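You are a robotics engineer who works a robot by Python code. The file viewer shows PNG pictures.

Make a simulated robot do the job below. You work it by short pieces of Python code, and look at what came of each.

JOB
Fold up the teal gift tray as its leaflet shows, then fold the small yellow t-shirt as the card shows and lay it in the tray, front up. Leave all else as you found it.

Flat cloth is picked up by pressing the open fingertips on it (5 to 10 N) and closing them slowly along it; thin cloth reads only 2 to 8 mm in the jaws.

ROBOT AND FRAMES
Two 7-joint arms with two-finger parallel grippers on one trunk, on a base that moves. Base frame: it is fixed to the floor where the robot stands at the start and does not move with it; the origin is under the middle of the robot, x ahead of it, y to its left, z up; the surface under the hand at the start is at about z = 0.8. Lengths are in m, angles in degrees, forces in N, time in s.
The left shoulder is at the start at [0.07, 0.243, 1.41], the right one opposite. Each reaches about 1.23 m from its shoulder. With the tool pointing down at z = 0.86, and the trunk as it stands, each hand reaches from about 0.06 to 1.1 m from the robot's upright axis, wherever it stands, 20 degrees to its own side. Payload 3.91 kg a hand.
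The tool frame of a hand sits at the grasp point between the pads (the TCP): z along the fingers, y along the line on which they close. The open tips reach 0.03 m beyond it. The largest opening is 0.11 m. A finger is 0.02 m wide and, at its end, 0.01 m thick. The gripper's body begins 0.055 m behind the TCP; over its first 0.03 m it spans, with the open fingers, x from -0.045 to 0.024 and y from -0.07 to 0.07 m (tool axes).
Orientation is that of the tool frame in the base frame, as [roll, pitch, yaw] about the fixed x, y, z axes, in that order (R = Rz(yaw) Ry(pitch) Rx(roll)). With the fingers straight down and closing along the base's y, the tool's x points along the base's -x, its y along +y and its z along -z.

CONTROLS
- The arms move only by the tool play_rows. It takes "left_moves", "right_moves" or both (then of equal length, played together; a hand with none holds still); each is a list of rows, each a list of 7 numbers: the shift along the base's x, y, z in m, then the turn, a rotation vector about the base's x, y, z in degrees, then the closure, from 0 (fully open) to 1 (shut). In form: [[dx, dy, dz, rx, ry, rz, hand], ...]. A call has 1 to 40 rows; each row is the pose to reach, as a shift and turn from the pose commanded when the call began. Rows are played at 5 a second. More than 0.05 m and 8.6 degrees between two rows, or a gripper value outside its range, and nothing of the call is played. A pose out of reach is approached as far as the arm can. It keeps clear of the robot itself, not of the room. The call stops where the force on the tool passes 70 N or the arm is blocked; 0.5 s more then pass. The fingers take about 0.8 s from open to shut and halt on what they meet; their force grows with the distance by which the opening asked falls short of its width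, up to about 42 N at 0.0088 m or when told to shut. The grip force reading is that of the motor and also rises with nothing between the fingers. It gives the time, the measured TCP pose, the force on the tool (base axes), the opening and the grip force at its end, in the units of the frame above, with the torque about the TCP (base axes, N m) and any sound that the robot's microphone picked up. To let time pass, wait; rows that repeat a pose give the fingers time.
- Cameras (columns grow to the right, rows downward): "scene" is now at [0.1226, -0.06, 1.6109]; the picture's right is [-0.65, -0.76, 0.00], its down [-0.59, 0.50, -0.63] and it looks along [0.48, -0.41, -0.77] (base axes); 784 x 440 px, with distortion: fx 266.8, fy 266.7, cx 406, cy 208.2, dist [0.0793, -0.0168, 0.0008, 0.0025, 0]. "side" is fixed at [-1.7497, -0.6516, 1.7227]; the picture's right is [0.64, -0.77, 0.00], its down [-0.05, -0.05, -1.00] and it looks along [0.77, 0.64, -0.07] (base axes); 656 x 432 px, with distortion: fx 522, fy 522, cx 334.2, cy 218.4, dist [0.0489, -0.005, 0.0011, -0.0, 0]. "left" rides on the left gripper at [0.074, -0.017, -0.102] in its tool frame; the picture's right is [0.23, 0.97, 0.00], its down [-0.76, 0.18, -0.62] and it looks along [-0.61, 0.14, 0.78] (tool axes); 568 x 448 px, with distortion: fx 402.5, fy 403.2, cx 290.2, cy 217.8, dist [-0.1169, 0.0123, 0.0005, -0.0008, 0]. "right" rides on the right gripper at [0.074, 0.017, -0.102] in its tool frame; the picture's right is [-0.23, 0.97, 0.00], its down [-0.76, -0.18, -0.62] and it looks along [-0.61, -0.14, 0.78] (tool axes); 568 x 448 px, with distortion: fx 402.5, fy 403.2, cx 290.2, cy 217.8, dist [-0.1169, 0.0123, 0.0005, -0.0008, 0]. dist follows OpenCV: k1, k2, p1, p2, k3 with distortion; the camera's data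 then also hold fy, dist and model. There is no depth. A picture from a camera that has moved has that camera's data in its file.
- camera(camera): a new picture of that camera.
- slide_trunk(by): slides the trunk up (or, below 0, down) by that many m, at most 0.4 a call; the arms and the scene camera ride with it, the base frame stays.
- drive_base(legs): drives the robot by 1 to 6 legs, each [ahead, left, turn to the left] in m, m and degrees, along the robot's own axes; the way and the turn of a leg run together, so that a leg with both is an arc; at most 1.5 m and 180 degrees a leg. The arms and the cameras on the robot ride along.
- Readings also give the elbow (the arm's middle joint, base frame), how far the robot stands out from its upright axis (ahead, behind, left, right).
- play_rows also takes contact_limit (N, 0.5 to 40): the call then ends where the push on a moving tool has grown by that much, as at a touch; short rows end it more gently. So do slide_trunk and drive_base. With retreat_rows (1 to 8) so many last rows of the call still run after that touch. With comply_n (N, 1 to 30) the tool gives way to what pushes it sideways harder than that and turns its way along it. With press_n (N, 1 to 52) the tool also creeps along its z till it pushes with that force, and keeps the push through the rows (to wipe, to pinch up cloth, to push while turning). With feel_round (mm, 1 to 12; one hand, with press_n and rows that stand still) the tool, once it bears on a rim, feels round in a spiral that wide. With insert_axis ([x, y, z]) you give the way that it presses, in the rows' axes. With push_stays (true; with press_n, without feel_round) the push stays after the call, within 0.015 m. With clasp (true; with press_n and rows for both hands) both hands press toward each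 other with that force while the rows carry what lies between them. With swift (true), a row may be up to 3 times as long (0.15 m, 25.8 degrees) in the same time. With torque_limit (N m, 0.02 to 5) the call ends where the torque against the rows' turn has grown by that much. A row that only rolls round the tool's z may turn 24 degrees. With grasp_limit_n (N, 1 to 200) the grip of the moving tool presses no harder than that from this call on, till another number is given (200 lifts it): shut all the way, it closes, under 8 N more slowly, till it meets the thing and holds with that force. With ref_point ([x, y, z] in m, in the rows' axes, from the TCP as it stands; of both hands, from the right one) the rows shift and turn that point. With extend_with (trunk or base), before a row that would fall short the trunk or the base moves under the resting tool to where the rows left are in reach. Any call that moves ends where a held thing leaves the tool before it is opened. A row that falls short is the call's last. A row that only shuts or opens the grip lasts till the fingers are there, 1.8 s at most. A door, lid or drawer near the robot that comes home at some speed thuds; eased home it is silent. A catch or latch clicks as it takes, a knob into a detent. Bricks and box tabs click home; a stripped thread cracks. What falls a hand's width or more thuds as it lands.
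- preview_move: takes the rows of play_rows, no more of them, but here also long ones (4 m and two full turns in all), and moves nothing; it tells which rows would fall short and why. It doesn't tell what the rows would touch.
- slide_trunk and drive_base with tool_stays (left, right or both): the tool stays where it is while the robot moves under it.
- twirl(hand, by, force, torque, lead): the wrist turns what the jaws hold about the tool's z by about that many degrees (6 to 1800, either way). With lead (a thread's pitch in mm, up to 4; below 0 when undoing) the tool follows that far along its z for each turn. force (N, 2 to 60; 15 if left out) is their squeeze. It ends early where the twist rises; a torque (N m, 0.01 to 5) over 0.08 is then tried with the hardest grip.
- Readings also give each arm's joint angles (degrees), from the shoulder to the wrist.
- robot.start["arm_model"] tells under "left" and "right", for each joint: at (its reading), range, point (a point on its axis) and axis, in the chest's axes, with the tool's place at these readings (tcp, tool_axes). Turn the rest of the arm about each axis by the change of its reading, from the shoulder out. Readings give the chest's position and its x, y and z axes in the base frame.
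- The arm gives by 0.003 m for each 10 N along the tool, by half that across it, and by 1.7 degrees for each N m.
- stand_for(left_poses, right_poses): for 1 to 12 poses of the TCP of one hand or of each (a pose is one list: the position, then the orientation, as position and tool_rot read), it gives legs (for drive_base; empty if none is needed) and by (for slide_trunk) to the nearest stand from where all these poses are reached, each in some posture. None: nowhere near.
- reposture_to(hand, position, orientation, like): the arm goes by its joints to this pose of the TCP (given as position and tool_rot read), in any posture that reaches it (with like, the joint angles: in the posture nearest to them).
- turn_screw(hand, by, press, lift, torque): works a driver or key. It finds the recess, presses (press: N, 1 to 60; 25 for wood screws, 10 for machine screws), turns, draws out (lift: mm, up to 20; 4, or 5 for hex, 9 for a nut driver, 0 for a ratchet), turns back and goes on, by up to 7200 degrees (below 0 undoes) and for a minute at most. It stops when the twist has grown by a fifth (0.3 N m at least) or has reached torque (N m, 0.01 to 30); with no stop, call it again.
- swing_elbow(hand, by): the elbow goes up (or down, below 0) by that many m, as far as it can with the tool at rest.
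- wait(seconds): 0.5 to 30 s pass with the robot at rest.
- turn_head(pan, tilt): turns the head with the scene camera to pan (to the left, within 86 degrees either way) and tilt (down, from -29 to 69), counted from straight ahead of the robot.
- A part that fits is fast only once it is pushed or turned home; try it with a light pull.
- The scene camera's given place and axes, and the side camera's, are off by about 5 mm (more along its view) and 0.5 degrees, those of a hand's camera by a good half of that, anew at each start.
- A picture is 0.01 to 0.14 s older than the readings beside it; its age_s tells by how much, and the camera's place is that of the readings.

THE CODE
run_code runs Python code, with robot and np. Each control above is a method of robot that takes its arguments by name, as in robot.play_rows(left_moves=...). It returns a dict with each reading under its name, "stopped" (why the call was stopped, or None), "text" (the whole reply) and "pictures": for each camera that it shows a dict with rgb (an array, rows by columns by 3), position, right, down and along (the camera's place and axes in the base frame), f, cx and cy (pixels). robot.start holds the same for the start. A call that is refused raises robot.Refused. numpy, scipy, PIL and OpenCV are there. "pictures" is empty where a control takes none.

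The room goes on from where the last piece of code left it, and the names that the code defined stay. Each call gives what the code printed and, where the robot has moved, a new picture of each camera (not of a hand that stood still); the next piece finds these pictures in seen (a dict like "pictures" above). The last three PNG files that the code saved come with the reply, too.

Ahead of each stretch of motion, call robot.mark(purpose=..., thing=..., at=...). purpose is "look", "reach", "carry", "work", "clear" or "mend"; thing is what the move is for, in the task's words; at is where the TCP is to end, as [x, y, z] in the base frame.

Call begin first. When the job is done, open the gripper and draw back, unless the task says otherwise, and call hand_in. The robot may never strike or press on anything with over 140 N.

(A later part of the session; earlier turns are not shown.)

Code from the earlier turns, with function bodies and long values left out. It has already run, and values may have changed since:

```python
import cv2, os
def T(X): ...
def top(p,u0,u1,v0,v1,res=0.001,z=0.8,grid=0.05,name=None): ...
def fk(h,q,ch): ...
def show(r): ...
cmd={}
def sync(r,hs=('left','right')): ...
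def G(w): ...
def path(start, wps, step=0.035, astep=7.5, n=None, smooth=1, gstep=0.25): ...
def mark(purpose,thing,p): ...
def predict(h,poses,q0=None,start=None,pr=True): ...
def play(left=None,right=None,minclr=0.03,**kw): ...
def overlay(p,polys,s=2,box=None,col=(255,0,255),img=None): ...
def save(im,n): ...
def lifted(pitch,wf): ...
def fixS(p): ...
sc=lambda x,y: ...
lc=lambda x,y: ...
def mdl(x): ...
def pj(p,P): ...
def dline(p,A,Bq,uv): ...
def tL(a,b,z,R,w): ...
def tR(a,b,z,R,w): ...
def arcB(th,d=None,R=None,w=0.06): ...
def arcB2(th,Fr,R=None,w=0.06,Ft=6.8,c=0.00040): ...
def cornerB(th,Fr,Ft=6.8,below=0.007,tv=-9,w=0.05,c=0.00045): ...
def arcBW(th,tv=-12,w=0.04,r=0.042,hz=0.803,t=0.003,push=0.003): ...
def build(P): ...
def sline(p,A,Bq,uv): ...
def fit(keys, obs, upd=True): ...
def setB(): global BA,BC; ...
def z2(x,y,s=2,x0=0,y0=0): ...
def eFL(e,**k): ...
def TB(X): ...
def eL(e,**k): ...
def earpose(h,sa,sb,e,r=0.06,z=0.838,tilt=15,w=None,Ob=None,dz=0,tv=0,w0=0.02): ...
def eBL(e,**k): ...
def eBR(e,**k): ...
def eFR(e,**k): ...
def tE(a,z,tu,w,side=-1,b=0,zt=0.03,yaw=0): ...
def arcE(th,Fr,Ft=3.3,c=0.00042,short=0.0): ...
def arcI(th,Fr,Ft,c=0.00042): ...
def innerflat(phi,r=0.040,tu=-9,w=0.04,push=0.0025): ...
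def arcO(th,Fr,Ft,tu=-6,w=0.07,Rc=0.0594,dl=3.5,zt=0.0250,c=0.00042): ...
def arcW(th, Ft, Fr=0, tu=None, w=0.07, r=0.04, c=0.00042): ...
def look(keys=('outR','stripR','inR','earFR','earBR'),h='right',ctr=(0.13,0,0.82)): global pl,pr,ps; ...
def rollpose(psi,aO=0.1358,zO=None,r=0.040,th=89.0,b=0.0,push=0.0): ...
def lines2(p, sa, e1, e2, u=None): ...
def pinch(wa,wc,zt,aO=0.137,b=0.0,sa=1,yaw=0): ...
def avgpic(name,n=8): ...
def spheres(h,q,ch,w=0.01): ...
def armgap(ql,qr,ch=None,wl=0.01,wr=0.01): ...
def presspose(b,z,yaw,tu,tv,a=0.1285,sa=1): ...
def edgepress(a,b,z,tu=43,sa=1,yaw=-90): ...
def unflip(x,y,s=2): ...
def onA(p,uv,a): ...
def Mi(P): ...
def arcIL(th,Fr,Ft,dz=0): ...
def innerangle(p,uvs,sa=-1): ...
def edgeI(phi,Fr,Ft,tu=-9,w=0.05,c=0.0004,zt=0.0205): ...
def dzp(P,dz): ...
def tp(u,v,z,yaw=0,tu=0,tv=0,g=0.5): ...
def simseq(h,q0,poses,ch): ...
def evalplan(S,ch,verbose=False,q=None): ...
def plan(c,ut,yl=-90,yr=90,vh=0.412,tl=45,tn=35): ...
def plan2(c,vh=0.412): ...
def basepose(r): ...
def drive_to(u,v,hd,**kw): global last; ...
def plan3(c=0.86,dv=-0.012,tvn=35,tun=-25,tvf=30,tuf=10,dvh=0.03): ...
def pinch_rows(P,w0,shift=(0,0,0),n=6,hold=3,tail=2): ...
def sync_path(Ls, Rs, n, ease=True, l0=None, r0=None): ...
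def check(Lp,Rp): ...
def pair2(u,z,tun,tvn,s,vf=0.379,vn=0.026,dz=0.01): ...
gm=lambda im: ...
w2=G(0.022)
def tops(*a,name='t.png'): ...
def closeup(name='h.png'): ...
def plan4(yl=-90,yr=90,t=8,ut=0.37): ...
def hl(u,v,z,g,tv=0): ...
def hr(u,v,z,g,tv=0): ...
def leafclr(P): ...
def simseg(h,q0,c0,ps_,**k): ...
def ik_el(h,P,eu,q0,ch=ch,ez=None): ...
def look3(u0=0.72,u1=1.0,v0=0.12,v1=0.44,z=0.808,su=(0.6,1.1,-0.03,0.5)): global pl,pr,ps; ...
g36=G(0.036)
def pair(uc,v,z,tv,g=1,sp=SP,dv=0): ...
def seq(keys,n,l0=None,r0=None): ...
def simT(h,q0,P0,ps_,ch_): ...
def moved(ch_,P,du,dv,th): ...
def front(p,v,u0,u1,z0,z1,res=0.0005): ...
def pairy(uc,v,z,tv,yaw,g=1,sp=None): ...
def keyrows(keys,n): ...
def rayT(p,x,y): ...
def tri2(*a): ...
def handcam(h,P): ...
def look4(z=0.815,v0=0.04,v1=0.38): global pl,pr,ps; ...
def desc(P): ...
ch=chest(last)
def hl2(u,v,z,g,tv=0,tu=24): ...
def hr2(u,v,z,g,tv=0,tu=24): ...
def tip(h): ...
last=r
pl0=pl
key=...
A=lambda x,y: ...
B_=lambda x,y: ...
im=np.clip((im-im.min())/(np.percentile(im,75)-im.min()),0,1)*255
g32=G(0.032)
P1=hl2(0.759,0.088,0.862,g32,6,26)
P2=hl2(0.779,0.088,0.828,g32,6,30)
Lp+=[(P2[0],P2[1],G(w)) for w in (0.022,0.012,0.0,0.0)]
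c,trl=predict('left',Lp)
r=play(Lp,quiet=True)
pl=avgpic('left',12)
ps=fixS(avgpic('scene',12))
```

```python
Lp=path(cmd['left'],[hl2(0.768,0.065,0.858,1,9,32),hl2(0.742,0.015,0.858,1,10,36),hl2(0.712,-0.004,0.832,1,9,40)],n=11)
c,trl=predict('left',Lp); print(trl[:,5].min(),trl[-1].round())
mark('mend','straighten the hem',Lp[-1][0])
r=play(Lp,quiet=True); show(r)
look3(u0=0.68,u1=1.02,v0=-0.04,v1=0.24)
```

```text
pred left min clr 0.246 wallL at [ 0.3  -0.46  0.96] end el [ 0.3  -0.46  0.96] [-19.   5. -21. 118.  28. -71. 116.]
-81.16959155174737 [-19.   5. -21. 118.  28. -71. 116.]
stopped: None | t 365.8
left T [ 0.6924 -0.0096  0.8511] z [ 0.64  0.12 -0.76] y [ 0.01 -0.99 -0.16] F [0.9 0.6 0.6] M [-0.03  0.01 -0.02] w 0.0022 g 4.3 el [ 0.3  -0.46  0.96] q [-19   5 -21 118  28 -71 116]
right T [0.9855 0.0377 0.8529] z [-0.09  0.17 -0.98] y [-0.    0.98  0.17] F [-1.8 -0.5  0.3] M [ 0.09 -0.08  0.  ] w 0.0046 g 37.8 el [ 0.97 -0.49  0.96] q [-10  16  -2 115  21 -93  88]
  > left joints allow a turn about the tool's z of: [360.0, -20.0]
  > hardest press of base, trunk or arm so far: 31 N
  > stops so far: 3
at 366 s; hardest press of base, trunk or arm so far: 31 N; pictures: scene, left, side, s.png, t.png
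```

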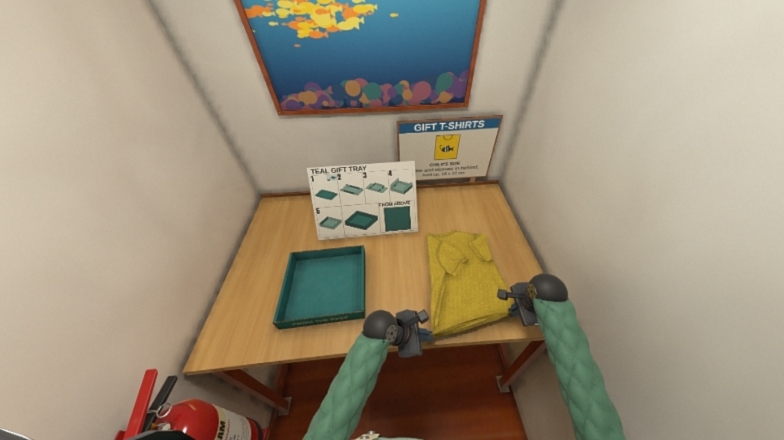

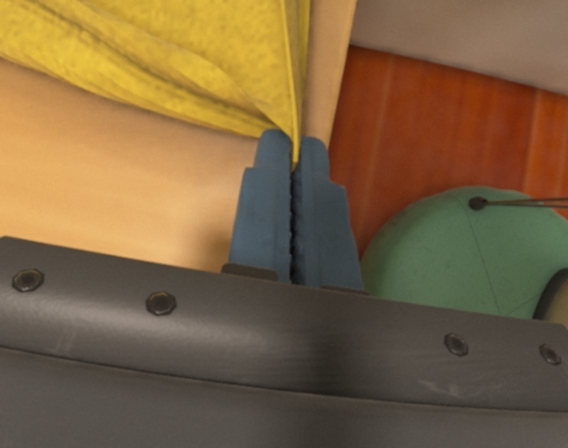

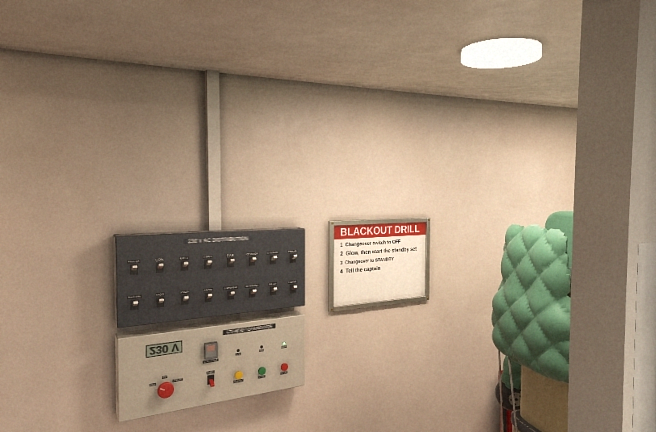

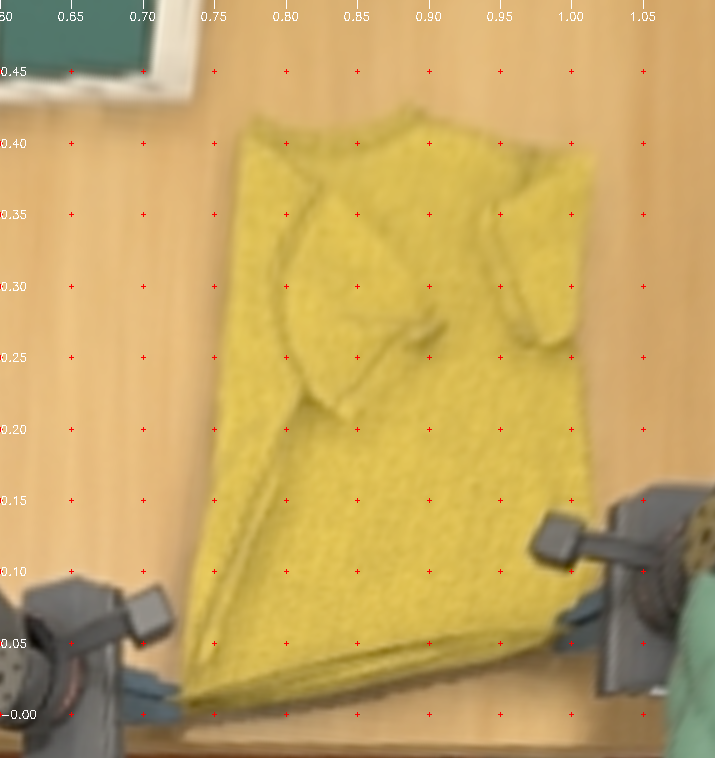

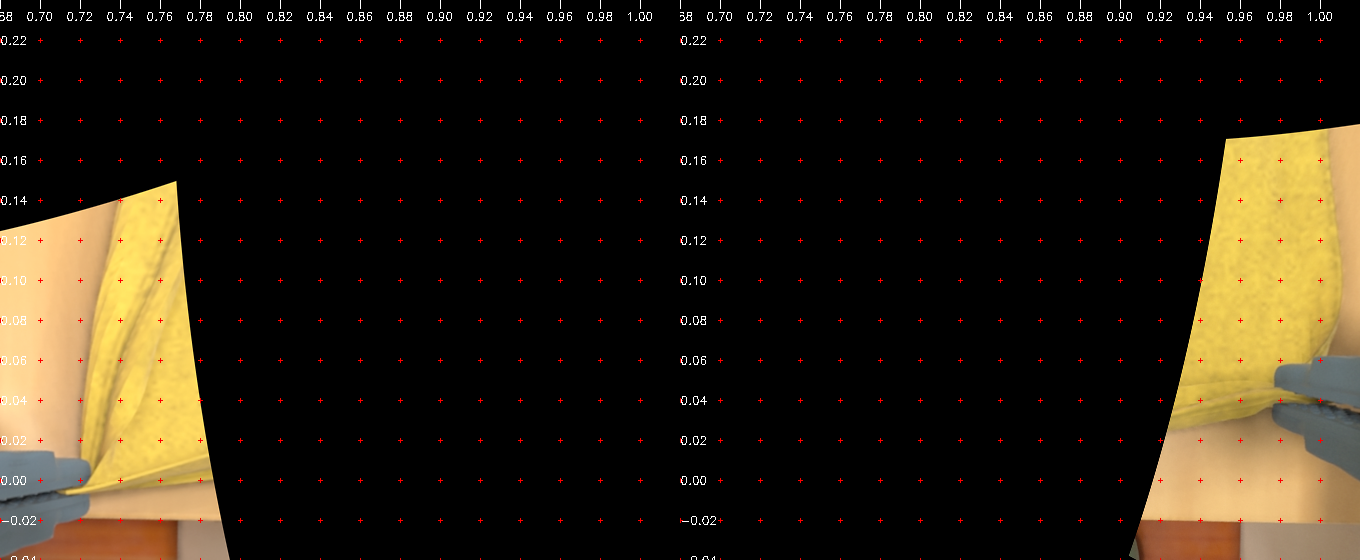

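```python
key=[(0.983,0.040,0.818,1),(0.985,0.037,0.815,G(0.012)),(0.988,0.032,0.813,w2),(0.991,0.021,0.812,w2),(0.994,0.008,0.812,w2),(0.996,-0.002,0.818,w2),(0.995,-0.004,0.838,G(0.026))]
Rp=[hr2(u,v,z,g,10,5) for u,v,z,g in key]
Rp+=path(Rp[-1],[tp(0.97,0.05,0.885,-80,-5,16,G(0.03)),tp(0.885,0.255,0.875,-39,-5,14,g36)],n=11)
Lp=[hl2(0.712+0.008*min(1,(i+1)/3),-0.004,0.832-0.004*min(1,(i+1)/3),1,9,40) for i in range(len(Rp))]
trl,trr=check(Lp,Rp); print(trr.min(0).round(),trr.max(0).round())
assert trr[:,5].min()>-99
mark('mend','reach for the left sleeve',Rp[-1][0])
r=play(Lp,Rp,quiet=True); show(r)
ps=fixS(avgpic('scene')); pr=avgpic('right'); pl=avgpic('left')
top(dict(ps,rgb=gm(ps['rgb'])),0.6,1.1,-0.03,0.5,0.0007,0.806,0.05,'s.png')
top(dict(pr,rgb=gm(pr['rgb'])),0.72,1.02,0.14,0.44,0.00033,0.807,0.02,'t.png')
```

```text
pred left min clr 0.246 ext at [ 0.3  -0.46  0.96] end el [ 0.31 -0.46  0.96] [-19.   5. -22. 117.  28. -70. 116.]
  pred right min clr 0.058 wallR at [ 1.03 -0.32  0.99] end el [ 1.03 -0.28  1.  ] [ 16.  19. -25.  99.  25. -90.  55.]
gap (0.148, 32, 32) step 0.029 turn 5.4 q6 -71.0 -94.0 q4 117.0 121.0
[-15.  16. -25.  99.  20. -94.  55.] [ 16.  20.   0. 121.  25. -90.  88.]
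stopped: None | t 369.9
left T [ 0.701  -0.0099  0.8475] z [ 0.64  0.12 -0.76] y [ 0.01 -0.99 -0.16] F [-0.4  0.   0.1] M [-0.02 -0.06  0.  ] w 0.0022 g 4.3 el [ 0.31 -0.46  0.96] q [-19   5 -22 117  28 -70 116]
right T [0.8867 0.2481 0.9033] z [-0.09  0.24 -0.97] y [-0.77  0.59  0.22] F [-0.5 -0.9  0. ] M [ 0.11 -0.07 -0.02] w 0.0357 g 0.0 el [ 1.03 -0.28  0.99] q [ 15  19 -25 100  25 -90  56]
  > left joints allow a turn about the tool's z of: [360.0, -20.0]
  > right joints allow a turn about the tool's z of: [100.0, -270.0]
  > hardest press of base, trunk or arm so far: 31 N
  > stops so far: 3
at 370 s; hardest press of base, trunk or arm so far: 31 N; pictures: scene, right, left, side, s.png, t.png
```

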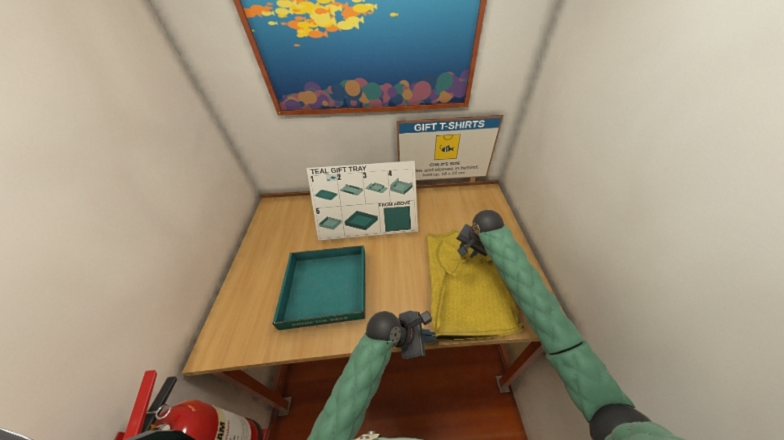

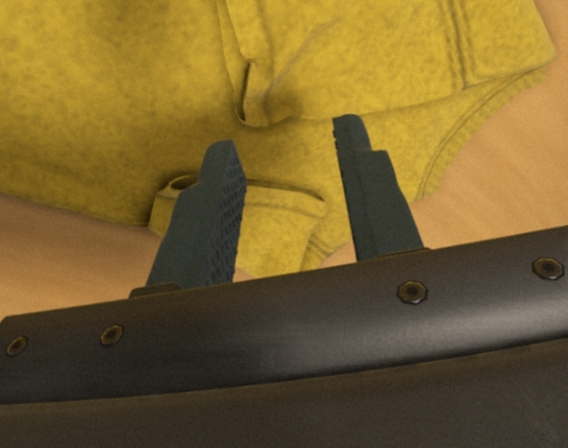

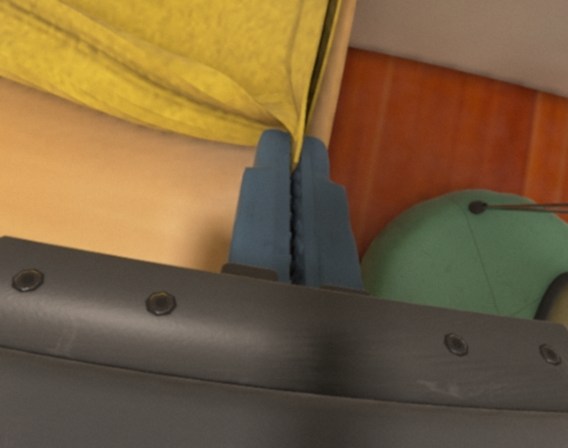

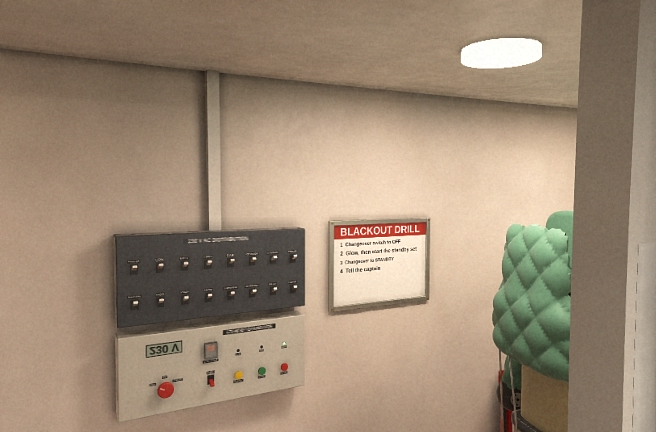

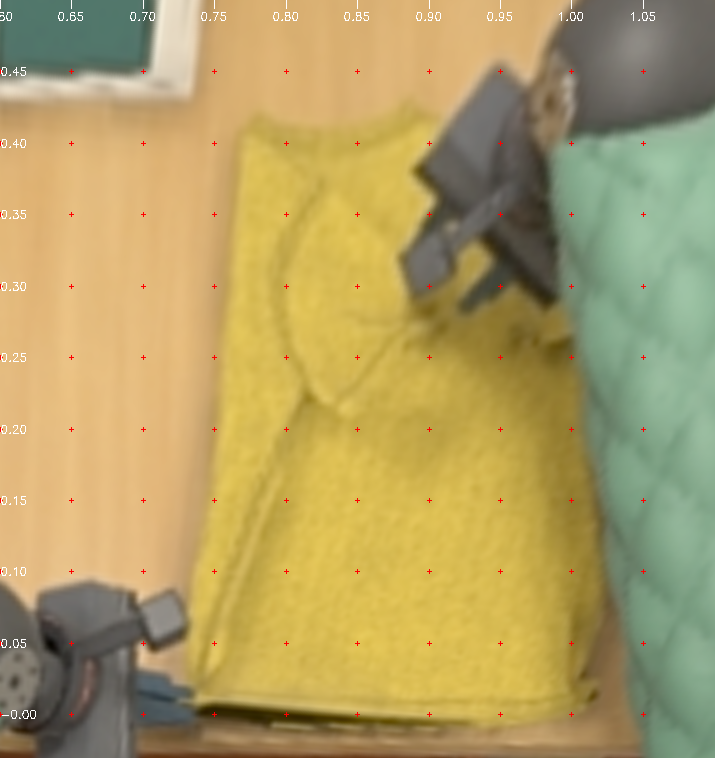

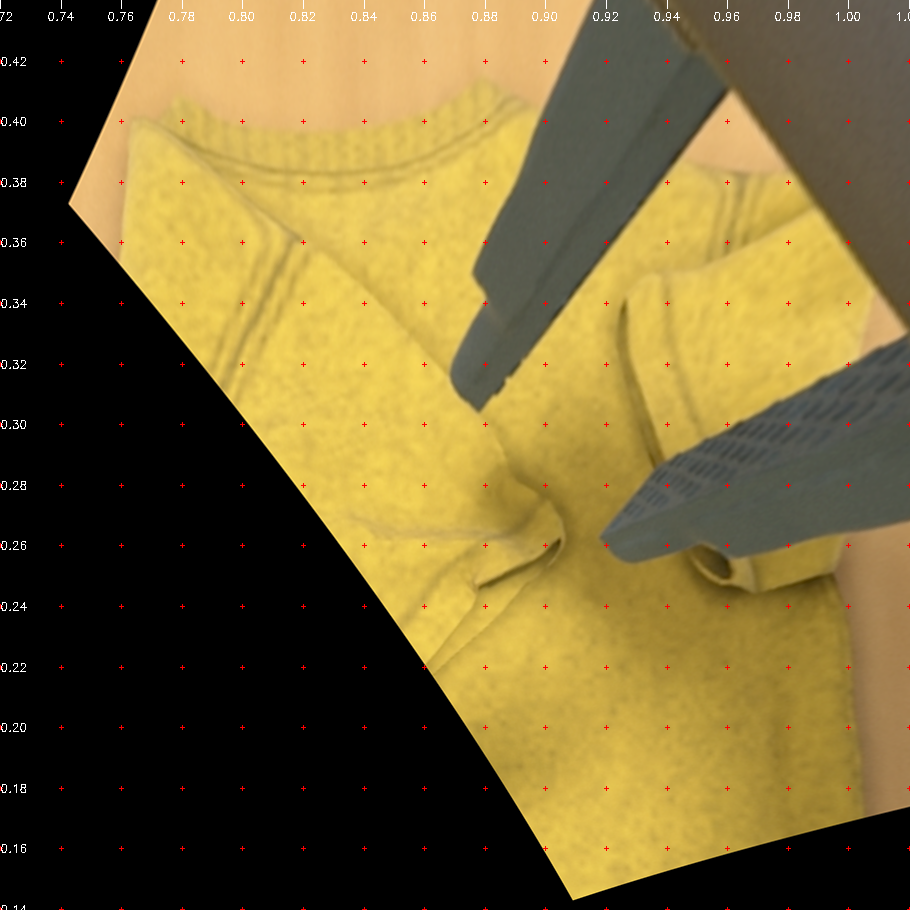

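```python
g40=G(0.04)
P2=tp(0.891,0.261,0.8085,-39,-3,5,g40)
Rp=path(cmd['right'],[P2],n=5)
Rp+=[(P2[0]+np.array([-0.004,0.003,0])*(i+1)/5,P2[1],G(w)) for i,w in enumerate((0.032,0.024,0.016,0.008,0.0))]; Rp+=[Rp[-1]]
c,trr=predict('right',Rp); print(trr[:,5].min()); assert trr[:,5].min()>-99
mark('mend','grip the left sleeve',P2[0])
r=play(right=Rp,quiet=True); show(r)
pr=avgpic('right')
save(cv2.resize(gm(pr['rgb'])[0:270,120:460],None,fx=3.2,fy=3.2,interpolation=cv2.INTER_CUBIC),'h.png')
```

```text
pred right min clr 0.061 wallR at [ 1.02 -0.27  1.  ] end el [ 1.01 -0.25  1.  ] [ 18.  17. -27.  89.  24. -92.  54.]
-91.97121393991324
stopped: None | t 372.2
left T [ 0.701  -0.0099  0.8475] z [ 0.64  0.12 -0.76] y [ 0.01 -0.99 -0.16] F [-0.5  0.   0.3] M [-0.02 -0.05 -0.01] w 0.0022 g 4.0 el [ 0.31 -0.46  0.96] q [-19   5 -22 117  28 -70 116]
right T [0.8884 0.2627 0.8379] z [-0.06  0.09 -0.99] y [-0.78  0.62  0.1 ] F [-0.3 -0.6  1.1] M [ 0.03 -0.08 -0.01] w 0.0026 g 31.7 el [ 1.01 -0.24  1.  ] q [ 18  16 -27  88  24 -92  54]
  > right joints allow a turn about the tool's z of: [110.0, -260.0]
  > hardest press of base, trunk or arm so far: 31 N
  > stops so far: 3
at 372 s; hardest press of base, trunk or arm so far: 31 N; pictures: scene, right, side, h.png
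```

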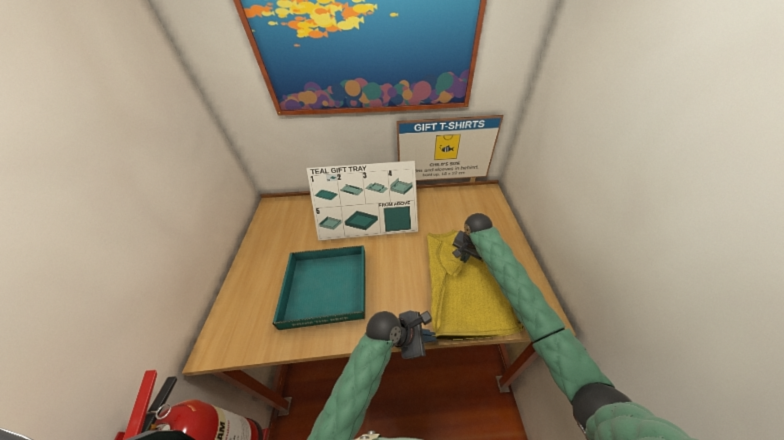

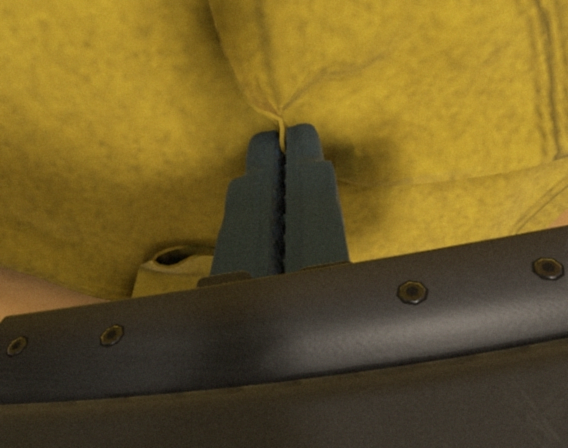

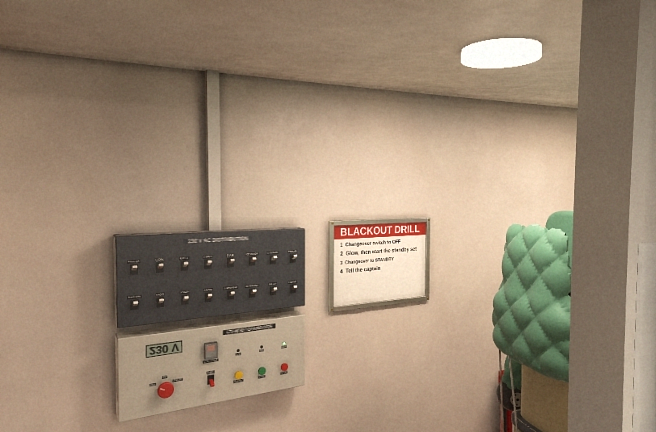

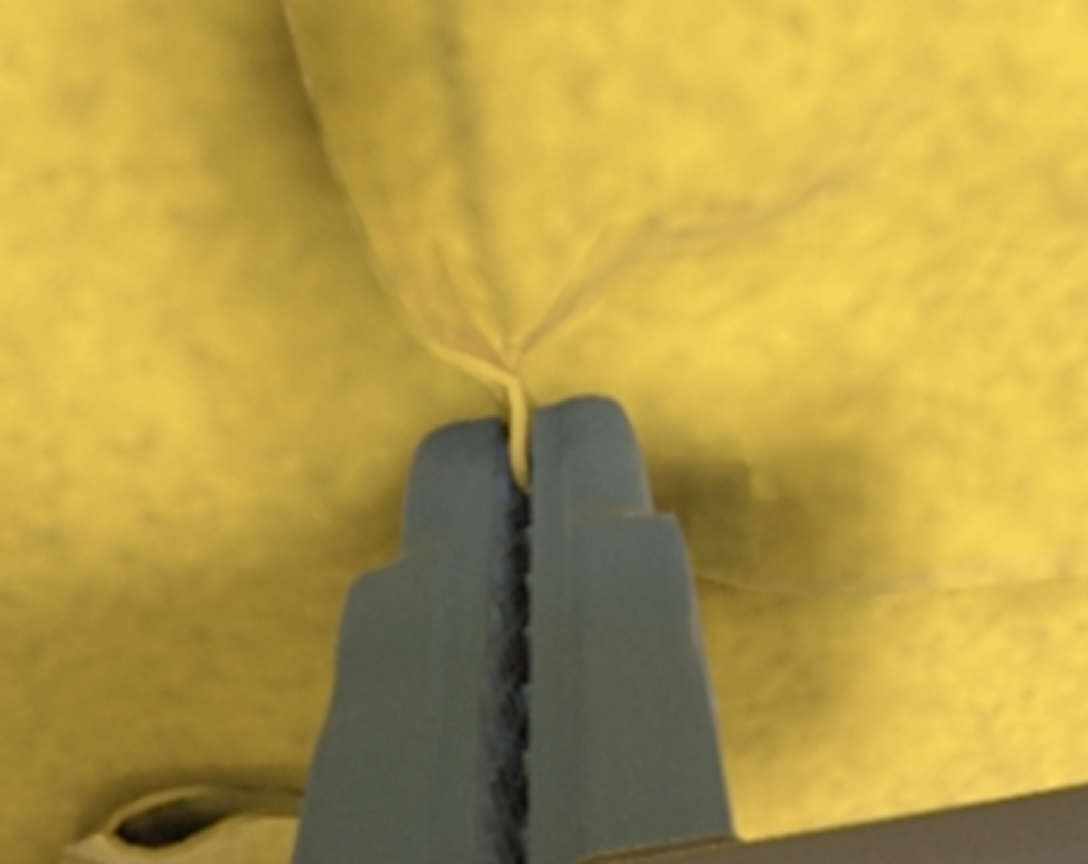

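```python
R_=lambda u,v,z,yaw,tu,tv,g=1:tp(u,v,z,yaw,tu,tv,g)
Rw=[R_(0.86,0.275,0.86,-35,-4,10),R_(0.80,0.295,0.908,-28,-3,15),R_(0.735,0.305,0.918,-22,0,16),R_(0.675,0.305,0.892,-20,3,14)]
Lw=[hl2(0.719,-0.004,0.829,1,9,38),hl2(0.718,-0.005,0.83,1,9,36),hl2(0.717,-0.006,0.831,1,9,34),hl2(0.717,-0.007,0.833,1,9,32)]
L1,R1=sync_path(Lw,Rw,14)
Rw=[R_(0.74,0.306,0.922,-20,-2,16),R_(0.805,0.308,0.892,-20,-8,13),R_(0.852,0.309,0.848,-20,-14,9),R_(0.872,0.309,0.824,-20,-18,7)]
Lw=[hl2(0.757,-0.007,0.861,1,12,22),hl2(0.79,-0.007,0.853,1,13,10),hl2(0.812,-0.008,0.836,1,13,0),hl2(0.822,-0.008,0.824,1,13,-5)]
L2,R2=sync_path(Lw,Rw,14,l0=L1[-1],r0=R1[-1])
Lp,Rp=L1+L2,R1+R2
trl,trr=check(Lp,Rp); print(trl.min(0).round(),trl.max(0).round(),trr.min(0).round(),trr.max(0).round(),min(leafclr(P) for P in Rp))
```

```text
pred left min clr 0.250 ext at [ 0.31 -0.46  0.96] end el [ 0.47 -0.39  0.95] [ -8. -10. -41. 104. -26. -98. 135.]
  pred right min clr 0.061 wallR at [ 1.02 -0.21  1.02] end el [ 1.02 -0.21  1.02] [ 23.  17. -26.  83.  41. -85.  31.]
gap (0.028, 32, 5) step 0.029 turn 4.4 q6 -98.0 -95.0 q4 104.0 98.0
[-19. -10. -41. 104. -26. -98. 116.] [ -8.   5. -22. 120.  27. -70. 135.] [ 19.   7. -43.  83.  12. -95.  31.] [ 26.  17. -26.  98.  41. -85.  54.] 0.15937675353813927
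at 372 s; hardest press of base, trunk or arm so far: 31 N; pictures: none, as the robot has not moved
```

```python
Lw=[hl2(0.757,-0.007,0.861,1,12,24),hl2(0.79,-0.007,0.853,1,13,15),hl2(0.812,-0.008,0.836,1,13,9),hl2(0.822,-0.008,0.824,1,13,6)]
L2,R2=sync_path(Lw,Rw,14,l0=L1[-1],r0=R1[-1])
Lp,Rp=L1+L2,R1+R2
trl,trr=check(Lp,Rp)
mark('work','small yellow t-shirt: fold the left side and sleeve in',Rp[-1][0])
r=play(Lp,Rp,quiet=True); show(r)
def look5(u0=0.68,u1=1.04,v0=-0.04,v1=0.44,z=0.806,res=0.0006):
    global ps,pl,pr
    ps=fixS(avgpic('scene',12)); pl=avgpic('left'); pr=avgpic('right')
    im=top(dict(ps,rgb=gm(ps['rgb'])),0.66,1.08,-0.04,0.46,0.00055,z,0.05).astype(float); save(np.clip(im+0.9*(im-cv2.GaussianBlur(im,(0,0),9)),0,255).astype(np.uint8),'s.png')
    pl2=dict(pl,rgb=gm(pl['rgb'])); pr2=dict(pr,rgb=gm(pr['rgb']))
    tops((pl2,u0,u1,v0,v1,res,z,0.02),(pr2,u0,u1,v0,v1,res,z,0.02))
look5()
```

```text
pred left min clr 0.250 ext at [ 0.31 -0.46  0.96] end el [ 0.45 -0.42  0.95] [-11.  -8. -38. 108. -18. -90. 133.]
  pred right min clr 0.061 wallR at [ 1.02 -0.21  1.02] end el [ 1.02 -0.21  1.02] [ 23.  17. -26.  83.  41. -85.  31.]
gap (0.043, 32, 6) step 0.029 turn 3.3 q6 -90.0 -95.0 q4 108.0 98.0
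stopped: None | t 378.3
left T [ 0.8193 -0.0169  0.85  ] z [ 0.1   0.23 -0.97] y [-0.   -0.97 -0.23] F [-0.2  0.6  0.3] M [-0.07 -0.02  0.01] w 0.0022 g 4.0 el [ 0.43 -0.39  0.95] q [ -9  -5 -40 108 -16 -91 136]
right T [0.8813 0.3058 0.8509] z [-0.31  0.12 -0.94] y [-0.89  0.3   0.33] F [-0.7 -0.6  0. ] M [ 0.08 -0.14 -0.04] w 0.0026 g 31.8 el [ 1.03 -0.21  1.01] q [ 22  18 -26  83  41 -85  31]
  > left joints allow a turn about the tool's z of: [360.0, 0.0]
  > right joints allow a turn about the tool's z of: [50.0, -220.0]
  > hardest press of base, trunk or arm so far: 31 N
  > stops so far: 3
at 378 s; hardest press of base, trunk or arm so far: 31 N; pictures: scene, right, left, side, s.png, t.png
```

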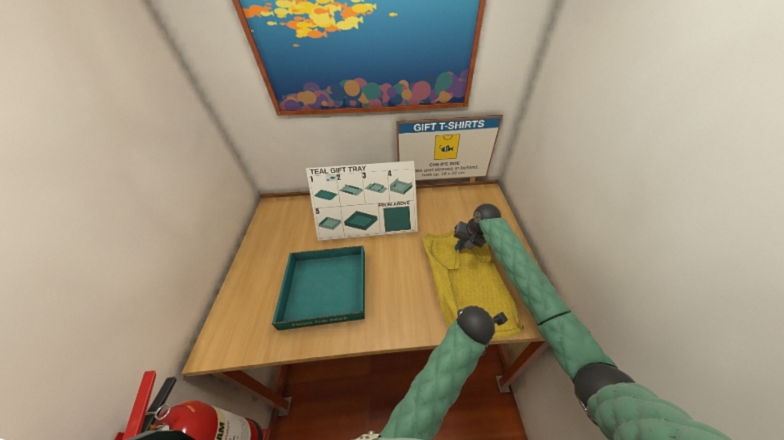

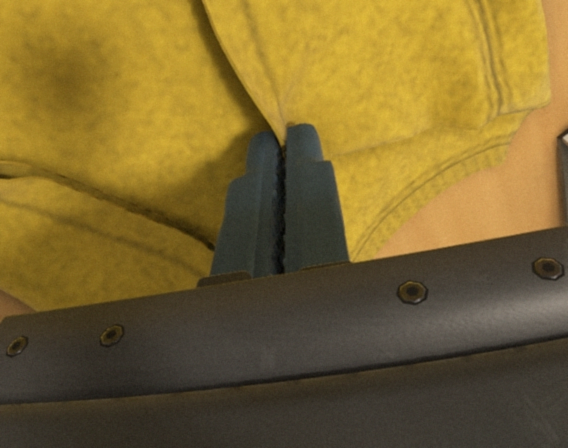

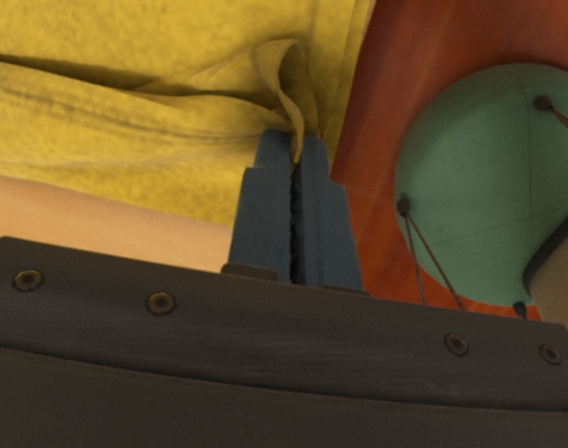

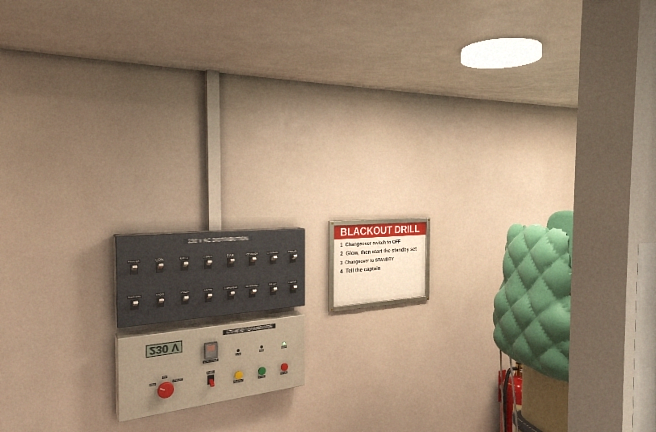

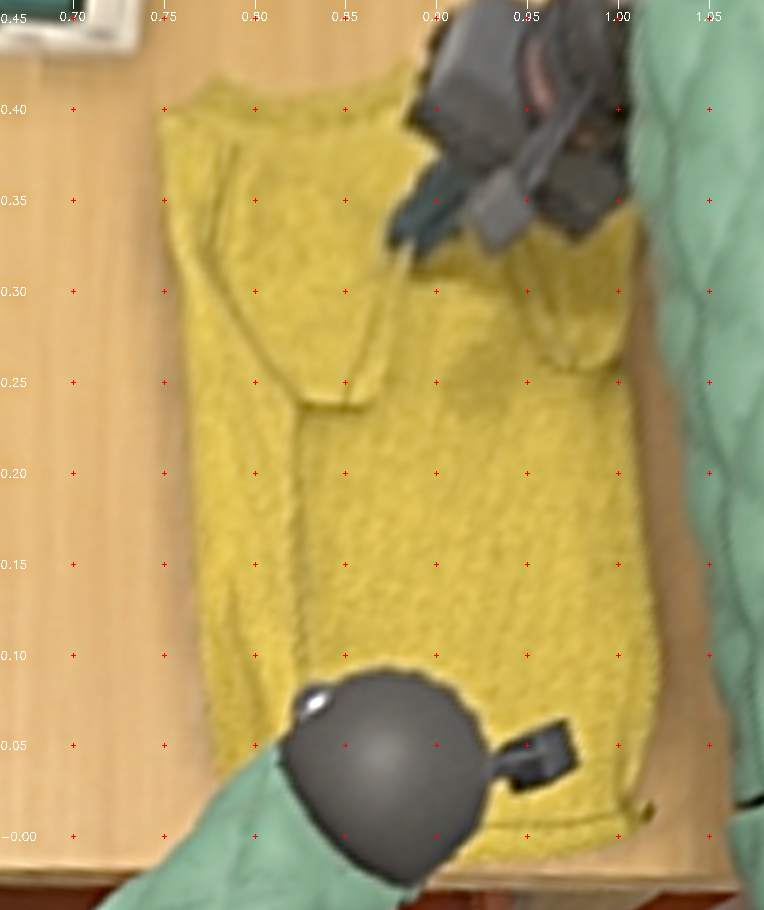

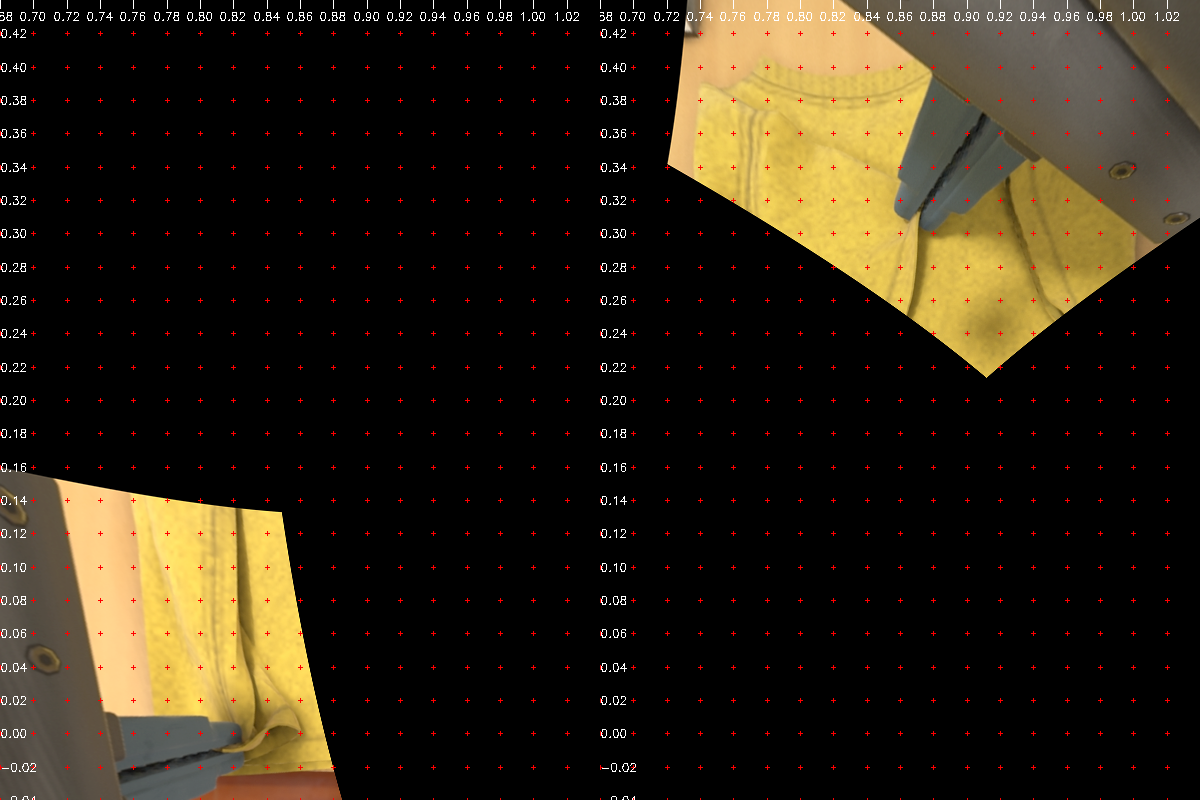

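```python
Lk=[(0.823,-0.009,0.821,G(0.010)),(0.826,-0.012,0.819,G(0.018)),(0.830,-0.018,0.818,w2),(0.834,-0.026,0.820,w2),(0.835,-0.031,0.832,w2),(0.830,-0.031,0.853,G(0.026))]
Rk=[(0.874,0.309,0.820,G(0.010)),(0.878,0.308,0.817,G(0.018)),(0.885,0.306,0.816,w2),(0.894,0.303,0.817,w2),(0.902,0.300,0.827,w2),(0.908,0.295,0.85,G(0.026))]
Lp=[hl2(u,v,z,g,13,6+i) for i,(u,v,z,g) in enumerate(Lk)]; Rp=[tp(u,v,z,-20,-18,7+i*0.6,g) for i,(u,v,z,g) in enumerate(Rk)]
Lw=[tp(0.795,0.03,0.89,75,13,15,G(0.03)),tp(0.80,0.17,0.90,50,10,15,G(0.034)),tp(0.87,0.29,0.89,25,8,13,g36),tp(0.935,0.33,0.865,15,6,10,g36)]
Rw=[tp(0.955,0.23,0.89,-15,-12,15,G(0.03)),tp(0.985,0.11,0.89,-7,-6,16,G(0.034)),tp(0.995,0.04,0.875,-2,-3,14,g36),tp(0.997,0.015,0.86,0,-2,12,g36)]
L2,R2=sync_path(Lw,Rw,17,l0=Lp[-1],r0=Rp[-1])
Lp+=L2;Rp+=R2
trl,trr=check(Lp,Rp); print(trl.min(0).round(),trl.max(0).round(),trr.min(0).round(),trr.max(0).round())
print([armgap(a,b,ch,0.03,0.03)[0] for a,b in zip(trl,trr)])
print([ (float(T(fk('right',q,ch)[2][3])[0].round(3)),int(q[5])) for q in trr])
```

```text
pred left min clr 0.144 table at [ 0.42 -0.06  1.01] end el [ 0.5  -0.01  1.07] [ 36.  -5. -47.  66.  18. -85.  70.]
  pred right min clr -0.113 wallR at [ 1.2  -0.5   1.09] end el [ 1.2  -0.5   1.09] [ -7.  44. -22. 121.  33. -81.  26.]
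gap (0.046, 32, 5) step 0.042 turn 7.3 q6 -94.0 -86.0 q4 66.0 121.0
[-11.  -5. -47.  66. -16. -94.  70.] [ 36.   5. -40. 116.  18. -85. 137.] [ -7.  18. -26.  83.  33. -86.  26.] [ 22.  44. -21. 121.  42. -81.  31.]
[0.046, 0.048, 0.051, 0.056, 0.061, 0.073, 0.085, 0.097, 0.111, 0.125, 0.116, 0.086, 0.069, 0.061, 0.059, 0.062, 0.08, 0.101, 0.121, 0.136, 0.148, 0.157, 0.164]
[(1.025, -84), (1.027, -84), (1.031, -83), (1.037, -83), (1.044, -83), (1.053, -85), (1.061, -85), (1.071, -85), (1.083, -85), (1.097, -85), (1.111, -84), (1.126, -84), (1.142, -83), (1.158, -82), (1.17, -81), (1.178, -81), (1.185, -81), (1.19, -80), (1.193, -80), (1.195, -80), (1.196, -80), (1.197, -80), (1.197, -80)]
at 378 s; hardest press of base, trunk or arm so far: 31 N; pictures: none, as the robot has not moved
```

```python
def elb(h,q): return T(fk(h,q,ch)[2][3])
qr=last['right_joint angles']
for eu in (0.95,0.90,0.86,0.82):
    q,E,c=ik_el('right',cmd['right'],eu,qr,ch)
    tr=simT('right',q,cmd['right'],Rp,ch)
    print(eu,'dz %.3f'%(E[2]-elb('right',qr)[2]),q.round(),'max u %.3f'%max(elb('right',x)[0] for x in tr),'q6',tr[:,5].min().round(),tr[-1].round(),'gap',min(armgap(a,b,ch,0.03,0.03)[0] for a,b in zip(trl,tr)),armgap(last['left_joint angles'],q,ch))
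# swing later, at the end of the release or part-way
for k in (6,10,12):
    tr1=simT('right',qr,cmd['right'],Rp[:k],ch)
    for eu in (0.95,0.90):
        q,E,c=ik_el('right',Rp[k-1],eu,tr1[-1],ch); tr=simT('right',q,Rp[k-1],Rp[k:],ch)
        print(k,eu,'before %.3f dz %.3f'%(elb('right',tr1[-1])[0],E[2]-elb('right',tr1[-1])[2]),'max u %.3f'%max(elb('right',x)[0] for x in tr),'q6',q[5].round(),tr[:,5].min().round(),'gap',min(armgap(a,b,ch,0.03,0.03)[0] for a,b in zip(trl[k:],tr)))
```

```text
0.95 dz -0.024 [ 20.   9. -14.  81.  31. -91.  23.] max u 1.092 q6 -92.0 [-12.  30. -10. 120.  27. -88.  12.] gap -0.0 (-0.001, 32, 5)
0.9 dz -0.032 [ 19.   3.  -7.  81.  24. -94.  17.] max u 1.019 q6 -96.0 [-13.  22.  -3. 120.  23. -92.   3.] gap -0.028 (-0.029, 32, 5)
0.86 dz -0.033 [ 18.  -2.  -1.  81.  18. -96.  12.] max u 0.960 q6 -98.0 [-13.  15.   1. 120.  18. -95.  -4.] gap -0.048 (-0.043, 32, 5)
0.82 dz -0.030 [ 19.  -6.   5.  81.  12. -97.   7.] max u 0.900 q6 -100.0 [-12.   8.   6. 120.  14. -97. -11.] gap -0.061 (-0.038, 32, 5)
6 0.95 before 1.053 dz -0.034 max u 1.061 q6 -93.0 -94.0 gap 0.023
6 0.9 before 1.053 dz -0.040 max u 0.992 q6 -96.0 -97.0 gap -0.009
10 0.95 before 1.097 dz -0.055 max u 1.020 q6 -96.0 -95.0 gap 0.065
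10 0.9 before 1.097 dz -0.061 max u 0.958 q6 -98.0 -98.0 gap 0.051
12 0.95 before 1.126 dz -0.071 max u 0.998 q6 -96.0 -96.0 gap 0.065
12 0.9 before 1.126 dz -0.078 max u 0.940 q6 -98.0 -98.0 gap 0.065
at 378 s; hardest press of base, trunk or arm so far: 31 N; pictures: none, as the robot has not moved
```

```python
Lp=[hl2(u,v,z,g,13,6+i) for i,(u,v,z,g) in enumerate(Lk)]; Rp=[tp(u,v,z,-20,-18+i*1.5,7+i*0.6,g) for i,(u,v,z,g) in enumerate(Rk)]
L2,R2=sync_path([tp(0.795,0.02,0.89,76,13,15,G(0.03)),tp(0.785,0.12,0.90,55,12,15,G(0.034))],[tp(0.912,0.28,0.875,-17,-6,13,G(0.03)),tp(0.915,0.25,0.89,-14,-3,16,G(0.034))],8,l0=Lp[-1],r0=Rp[-1])
Lp+=L2;Rp+=R2
trl,trr=check(Lp,Rp); print([float(elb('right',q)[0].round(3)) for q in trr],trl[:,5].min())
Lw=[tp(0.81,0.22,0.90,40,10,15,G(0.034)),tp(0.875,0.30,0.89,24,8,13,g36),tp(0.935,0.33,0.865,15,6,10,g36)]
Rw=[tp(0.965,0.14,0.89,-8,-3,17,G(0.034)),tp(0.990,0.05,0.878,-2,-2,15,g36),tp(0.997,0.015,0.86,0,-2,13,g36)]
L3,R3=sync_path(Lw,Rw,12,l0=Lp[-1],r0=Rp[-1])
tl3=simT('left',trl[-1],Lp[-1],L3,ch)
for eu in (0.96,0.93,0.90):
    q,E,c=ik_el('right',Rp[-1],eu,trr[-1],ch); tr=simT('right',q,Rp[-1],R3,ch)
    print(eu,'dz %.3f'%(E[2]-elb('right',trr[-1])[2]),'max u %.3f'%max(elb('right',x)[0] for x in tr),'q6',q[5].round(),tr[:,5].min().round(),'gap',armgap(trl[-1],q,ch),min(armgap(a,b,ch,0.03,0.03)[0] for a,b in zip(tl3,tr)))
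```

```text
pred left min clr 0.175 ext at [ 0.35 -0.23  0.95] end el [ 0.35 -0.23  0.95] [  7.   5. -40. 111.   5. -94. 106.]
  pred right min clr -0.006 wallR at [ 1.09 -0.28  1.02] end el [ 1.09 -0.28  1.02] [ 17.  26. -30. 102.  28. -87.  36.]
gap (0.04, 19, 32) step 0.031 turn 6.7 q6 -94.0 -87.0 q4 108.0 102.0
[1.025, 1.028, 1.032, 1.038, 1.045, 1.054, 1.057, 1.061, 1.067, 1.074, 1.08, 1.085, 1.088, 1.09] -93.94287044058588
0.96 dz -0.053 max u 1.052 q6 -93.0 -93.0 gap (0.043, 32, 9) 0.038
0.93 dz -0.059 max u 1.015 q6 -94.0 -94.0 gap (0.034, 32, 9) 0.038
0.9 dz -0.063 max u 0.978 q6 -95.0 -95.0 gap (0.025, 32, 9) 0.032
at 378 s; hardest press of base, trunk or arm so far: 31 N; pictures: none, as the robot has not moved
```

```python
Rk=[(0.874,0.309,0.820,G(0.010)),(0.878,0.308,0.817,G(0.018)),(0.884,0.307,0.816,w2),(0.891,0.305,0.817,w2),(0.896,0.304,0.827,w2),(0.897,0.304,0.848,G(0.026))]
Lp=[hl2(u,v,z,g,13,6+i) for i,(u,v,z,g) in enumerate(Lk)]; Rp=[tp(u,v,z,-20-i*0.5,-18+i*1.0,7+i*0.3,g) for i,(u,v,z,g) in enumerate(Rk)]
L2,R2=sync_path([tp(0.79,0.02,0.89,76,15,15,G(0.03)),tp(0.775,0.12,0.90,55,15,15,G(0.034))],[tp(0.896,0.304,0.865,-24,-9,11,G(0.03)),tp(0.895,0.304,0.875,-25,-6,13,G(0.034))],8,l0=Lp[-1],r0=Rp[-1])
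Lp+=L2;Rp+=R2
trl,trr=check(Lp,Rp); print([float(elb('right',q)[0].round(3)) for q in trr],trl[:,5].min())
Lw=[tp(0.80,0.22,0.90,40,12,15,G(0.034)),tp(0.865,0.30,0.89,24,9,13,g36),tp(0.935,0.33,0.865,15,6,10,g36)]
Rw=[tp(0.955,0.18,0.89,-15,-3,17,G(0.034)),tp(0.988,0.06,0.878,-6,-2,15,g36),tp(0.997,0.015,0.86,-3,-2,13,g36)]
L3,R3=sync_path(Lw,Rw,13,l0=Lp[-1],r0=Rp[-1])
tl3=simT('left',trl[-1],Lp[-1],L3,ch)
for eu in (0.94,0.91,0.88):
    q,E,c=ik_el('right',Rp[-1],eu,trr[-1],ch); tr=simT('right',q,Rp[-1],R3,ch)
    print(eu,'dz %.3f'%(E[2]-elb('right',trr[-1])[2]),'max u %.3f'%max(elb('right',x)[0] for x in tr),'q6',q[5].round(),tr[:,5].min().round(),'gap',armgap(trl[-1],q,ch),min(armgap(a,b,ch,0.03,0.03)[0] for a,b in zip(tl3,tr)))
```

```text
pred left min clr 0.161 ext at [ 0.34 -0.24  0.95] end el [ 0.34 -0.24  0.95] [  6.   7. -39. 112.   8. -91. 105.]
  pred right min clr 0.040 wallR at [ 1.04 -0.23  1.02] end el [ 1.04 -0.23  1.02] [ 22.  20. -28.  93.  29. -88.  42.]
gap (0.046, 32, 5) step 0.031 turn 6.8 q6 -92.0 -88.0 q4 108.0 93.0
[1.025, 1.027, 1.029, 1.033, 1.037, 1.041, 1.042, 1.043, 1.043, 1.044, 1.044, 1.044, 1.044, 1.044] -91.54068465831773
0.94 dz -0.036 max u 1.070 q6 -93.0 -93.0 gap (0.051, 32, 7) 0.044
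0.91 dz -0.041 max u 1.029 q6 -94.0 -95.0 gap (0.037, 32, 7) 0.043
0.88 dz -0.044 max u 0.988 q6 -95.0 -96.0 gap (0.023, 32, 7) 0.031
at 378 s; hardest press of base, trunk or arm so far: 31 N; pictures: none, as the robot has not moved
```

```python
Lp=Lp[:6];Rp=Rp[:6]
L2,R2=sync_path([tp(0.785,0.02,0.89,76,15,15,G(0.03)),tp(0.755,0.12,0.90,52,15,15,G(0.034))],[tp(0.896,0.304,0.865,-24,-9,11,G(0.03)),tp(0.895,0.304,0.875,-25,-6,13,G(0.034))],8,l0=Lp[-1],r0=Rp[-1])
Lp+=L2;Rp+=R2
trl,trr=check(Lp,Rp)
mark('clear','small yellow t-shirt: let go of the left flap',Lp[-1][0])
r=play(Lp,Rp,quiet=True); show(r)
q,E,c=ik_el('right',cmd['right'],0.90,r['right_joint angles'],ch); dz=E[2]-elb('right',r['right_joint angles'])[2]; print(dz)
mark('reach','small yellow t-shirt: right hem corner',[0.997,0.015,0.84])
r=robot.swing_elbow(hand='right',by=float(dz)); last=r; sync(r,['right']); show(r)
look5()
```

```text
pred left min clr 0.140 lever at [ 0.31 -0.23  0.95] end el [ 0.31 -0.23  0.95] [  6.   9. -39. 114.   9. -91. 103.]
  pred right min clr 0.040 wallR at [ 1.04 -0.23  1.02] end el [ 1.04 -0.23  1.02] [ 22.  20. -28.  93.  29. -88.  42.]
gap (0.046, 32, 5) step 0.033 turn 7.8 q6 -91.0 -88.0 q4 108.0 93.0
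stopped: None | t 381.5
left T [0.7469 0.1113 0.9247] z [ 0.26  0.25 -0.93] y [-0.59 -0.72 -0.36] F [-0.4  0.4  0.6] M [-0.07 -0.03 -0.02] w 0.032 g 0.1 el [ 0.31 -0.22  0.95] q [  7  10 -40 114  10 -91 105]
right T [0.8975 0.2982 0.9036] z [-0.11  0.23 -0.97] y [-0.9   0.39  0.19] F [-0.8 -0.5  0.2] M [ 0.08 -0.11 -0.03] w 0.0318 g 0.0 el [ 1.05 -0.23  1.02] q [ 22  20 -28  93  29 -88  42]
  > left joints allow a turn about the tool's z of: [360.0, -60.0]
  > right joints allow a turn about the tool's z of: [120.0, -240.0]
  > hardest press of base, trunk or arm so far: 31 N
  > stops so far: 3
-0.04156064855465835
stopped: None | t 382.7
left T [0.7466 0.111  0.9248] z [ 0.26  0.25 -0.93] y [-0.59 -0.72 -0.36] F [-0.2  0.5  0.4] M [-0.09 -0.02 -0.03] w 0.032 g 0.1 el [ 0.31 -0.22  0.95] q [  7  10 -40 114  10 -91 105]
right T [0.8969 0.2982 0.9038] z [-0.11  0.23 -0.97] y [-0.9   0.39  0.19] F [-0.6 -0.2  0. ] M [ 0.04 -0.07 -0.01] w 0.0318 g 0.1 el [ 0.93 -0.24  0.98] q [ 17   7 -12  93  16 -94  28]
  > hardest press of base, trunk or arm so far: 31 N
  > stops so far: 3
at 383 s; hardest press of base, trunk or arm so far: 31 N; pictures: scene, right, left, side, s.png, t.png
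```

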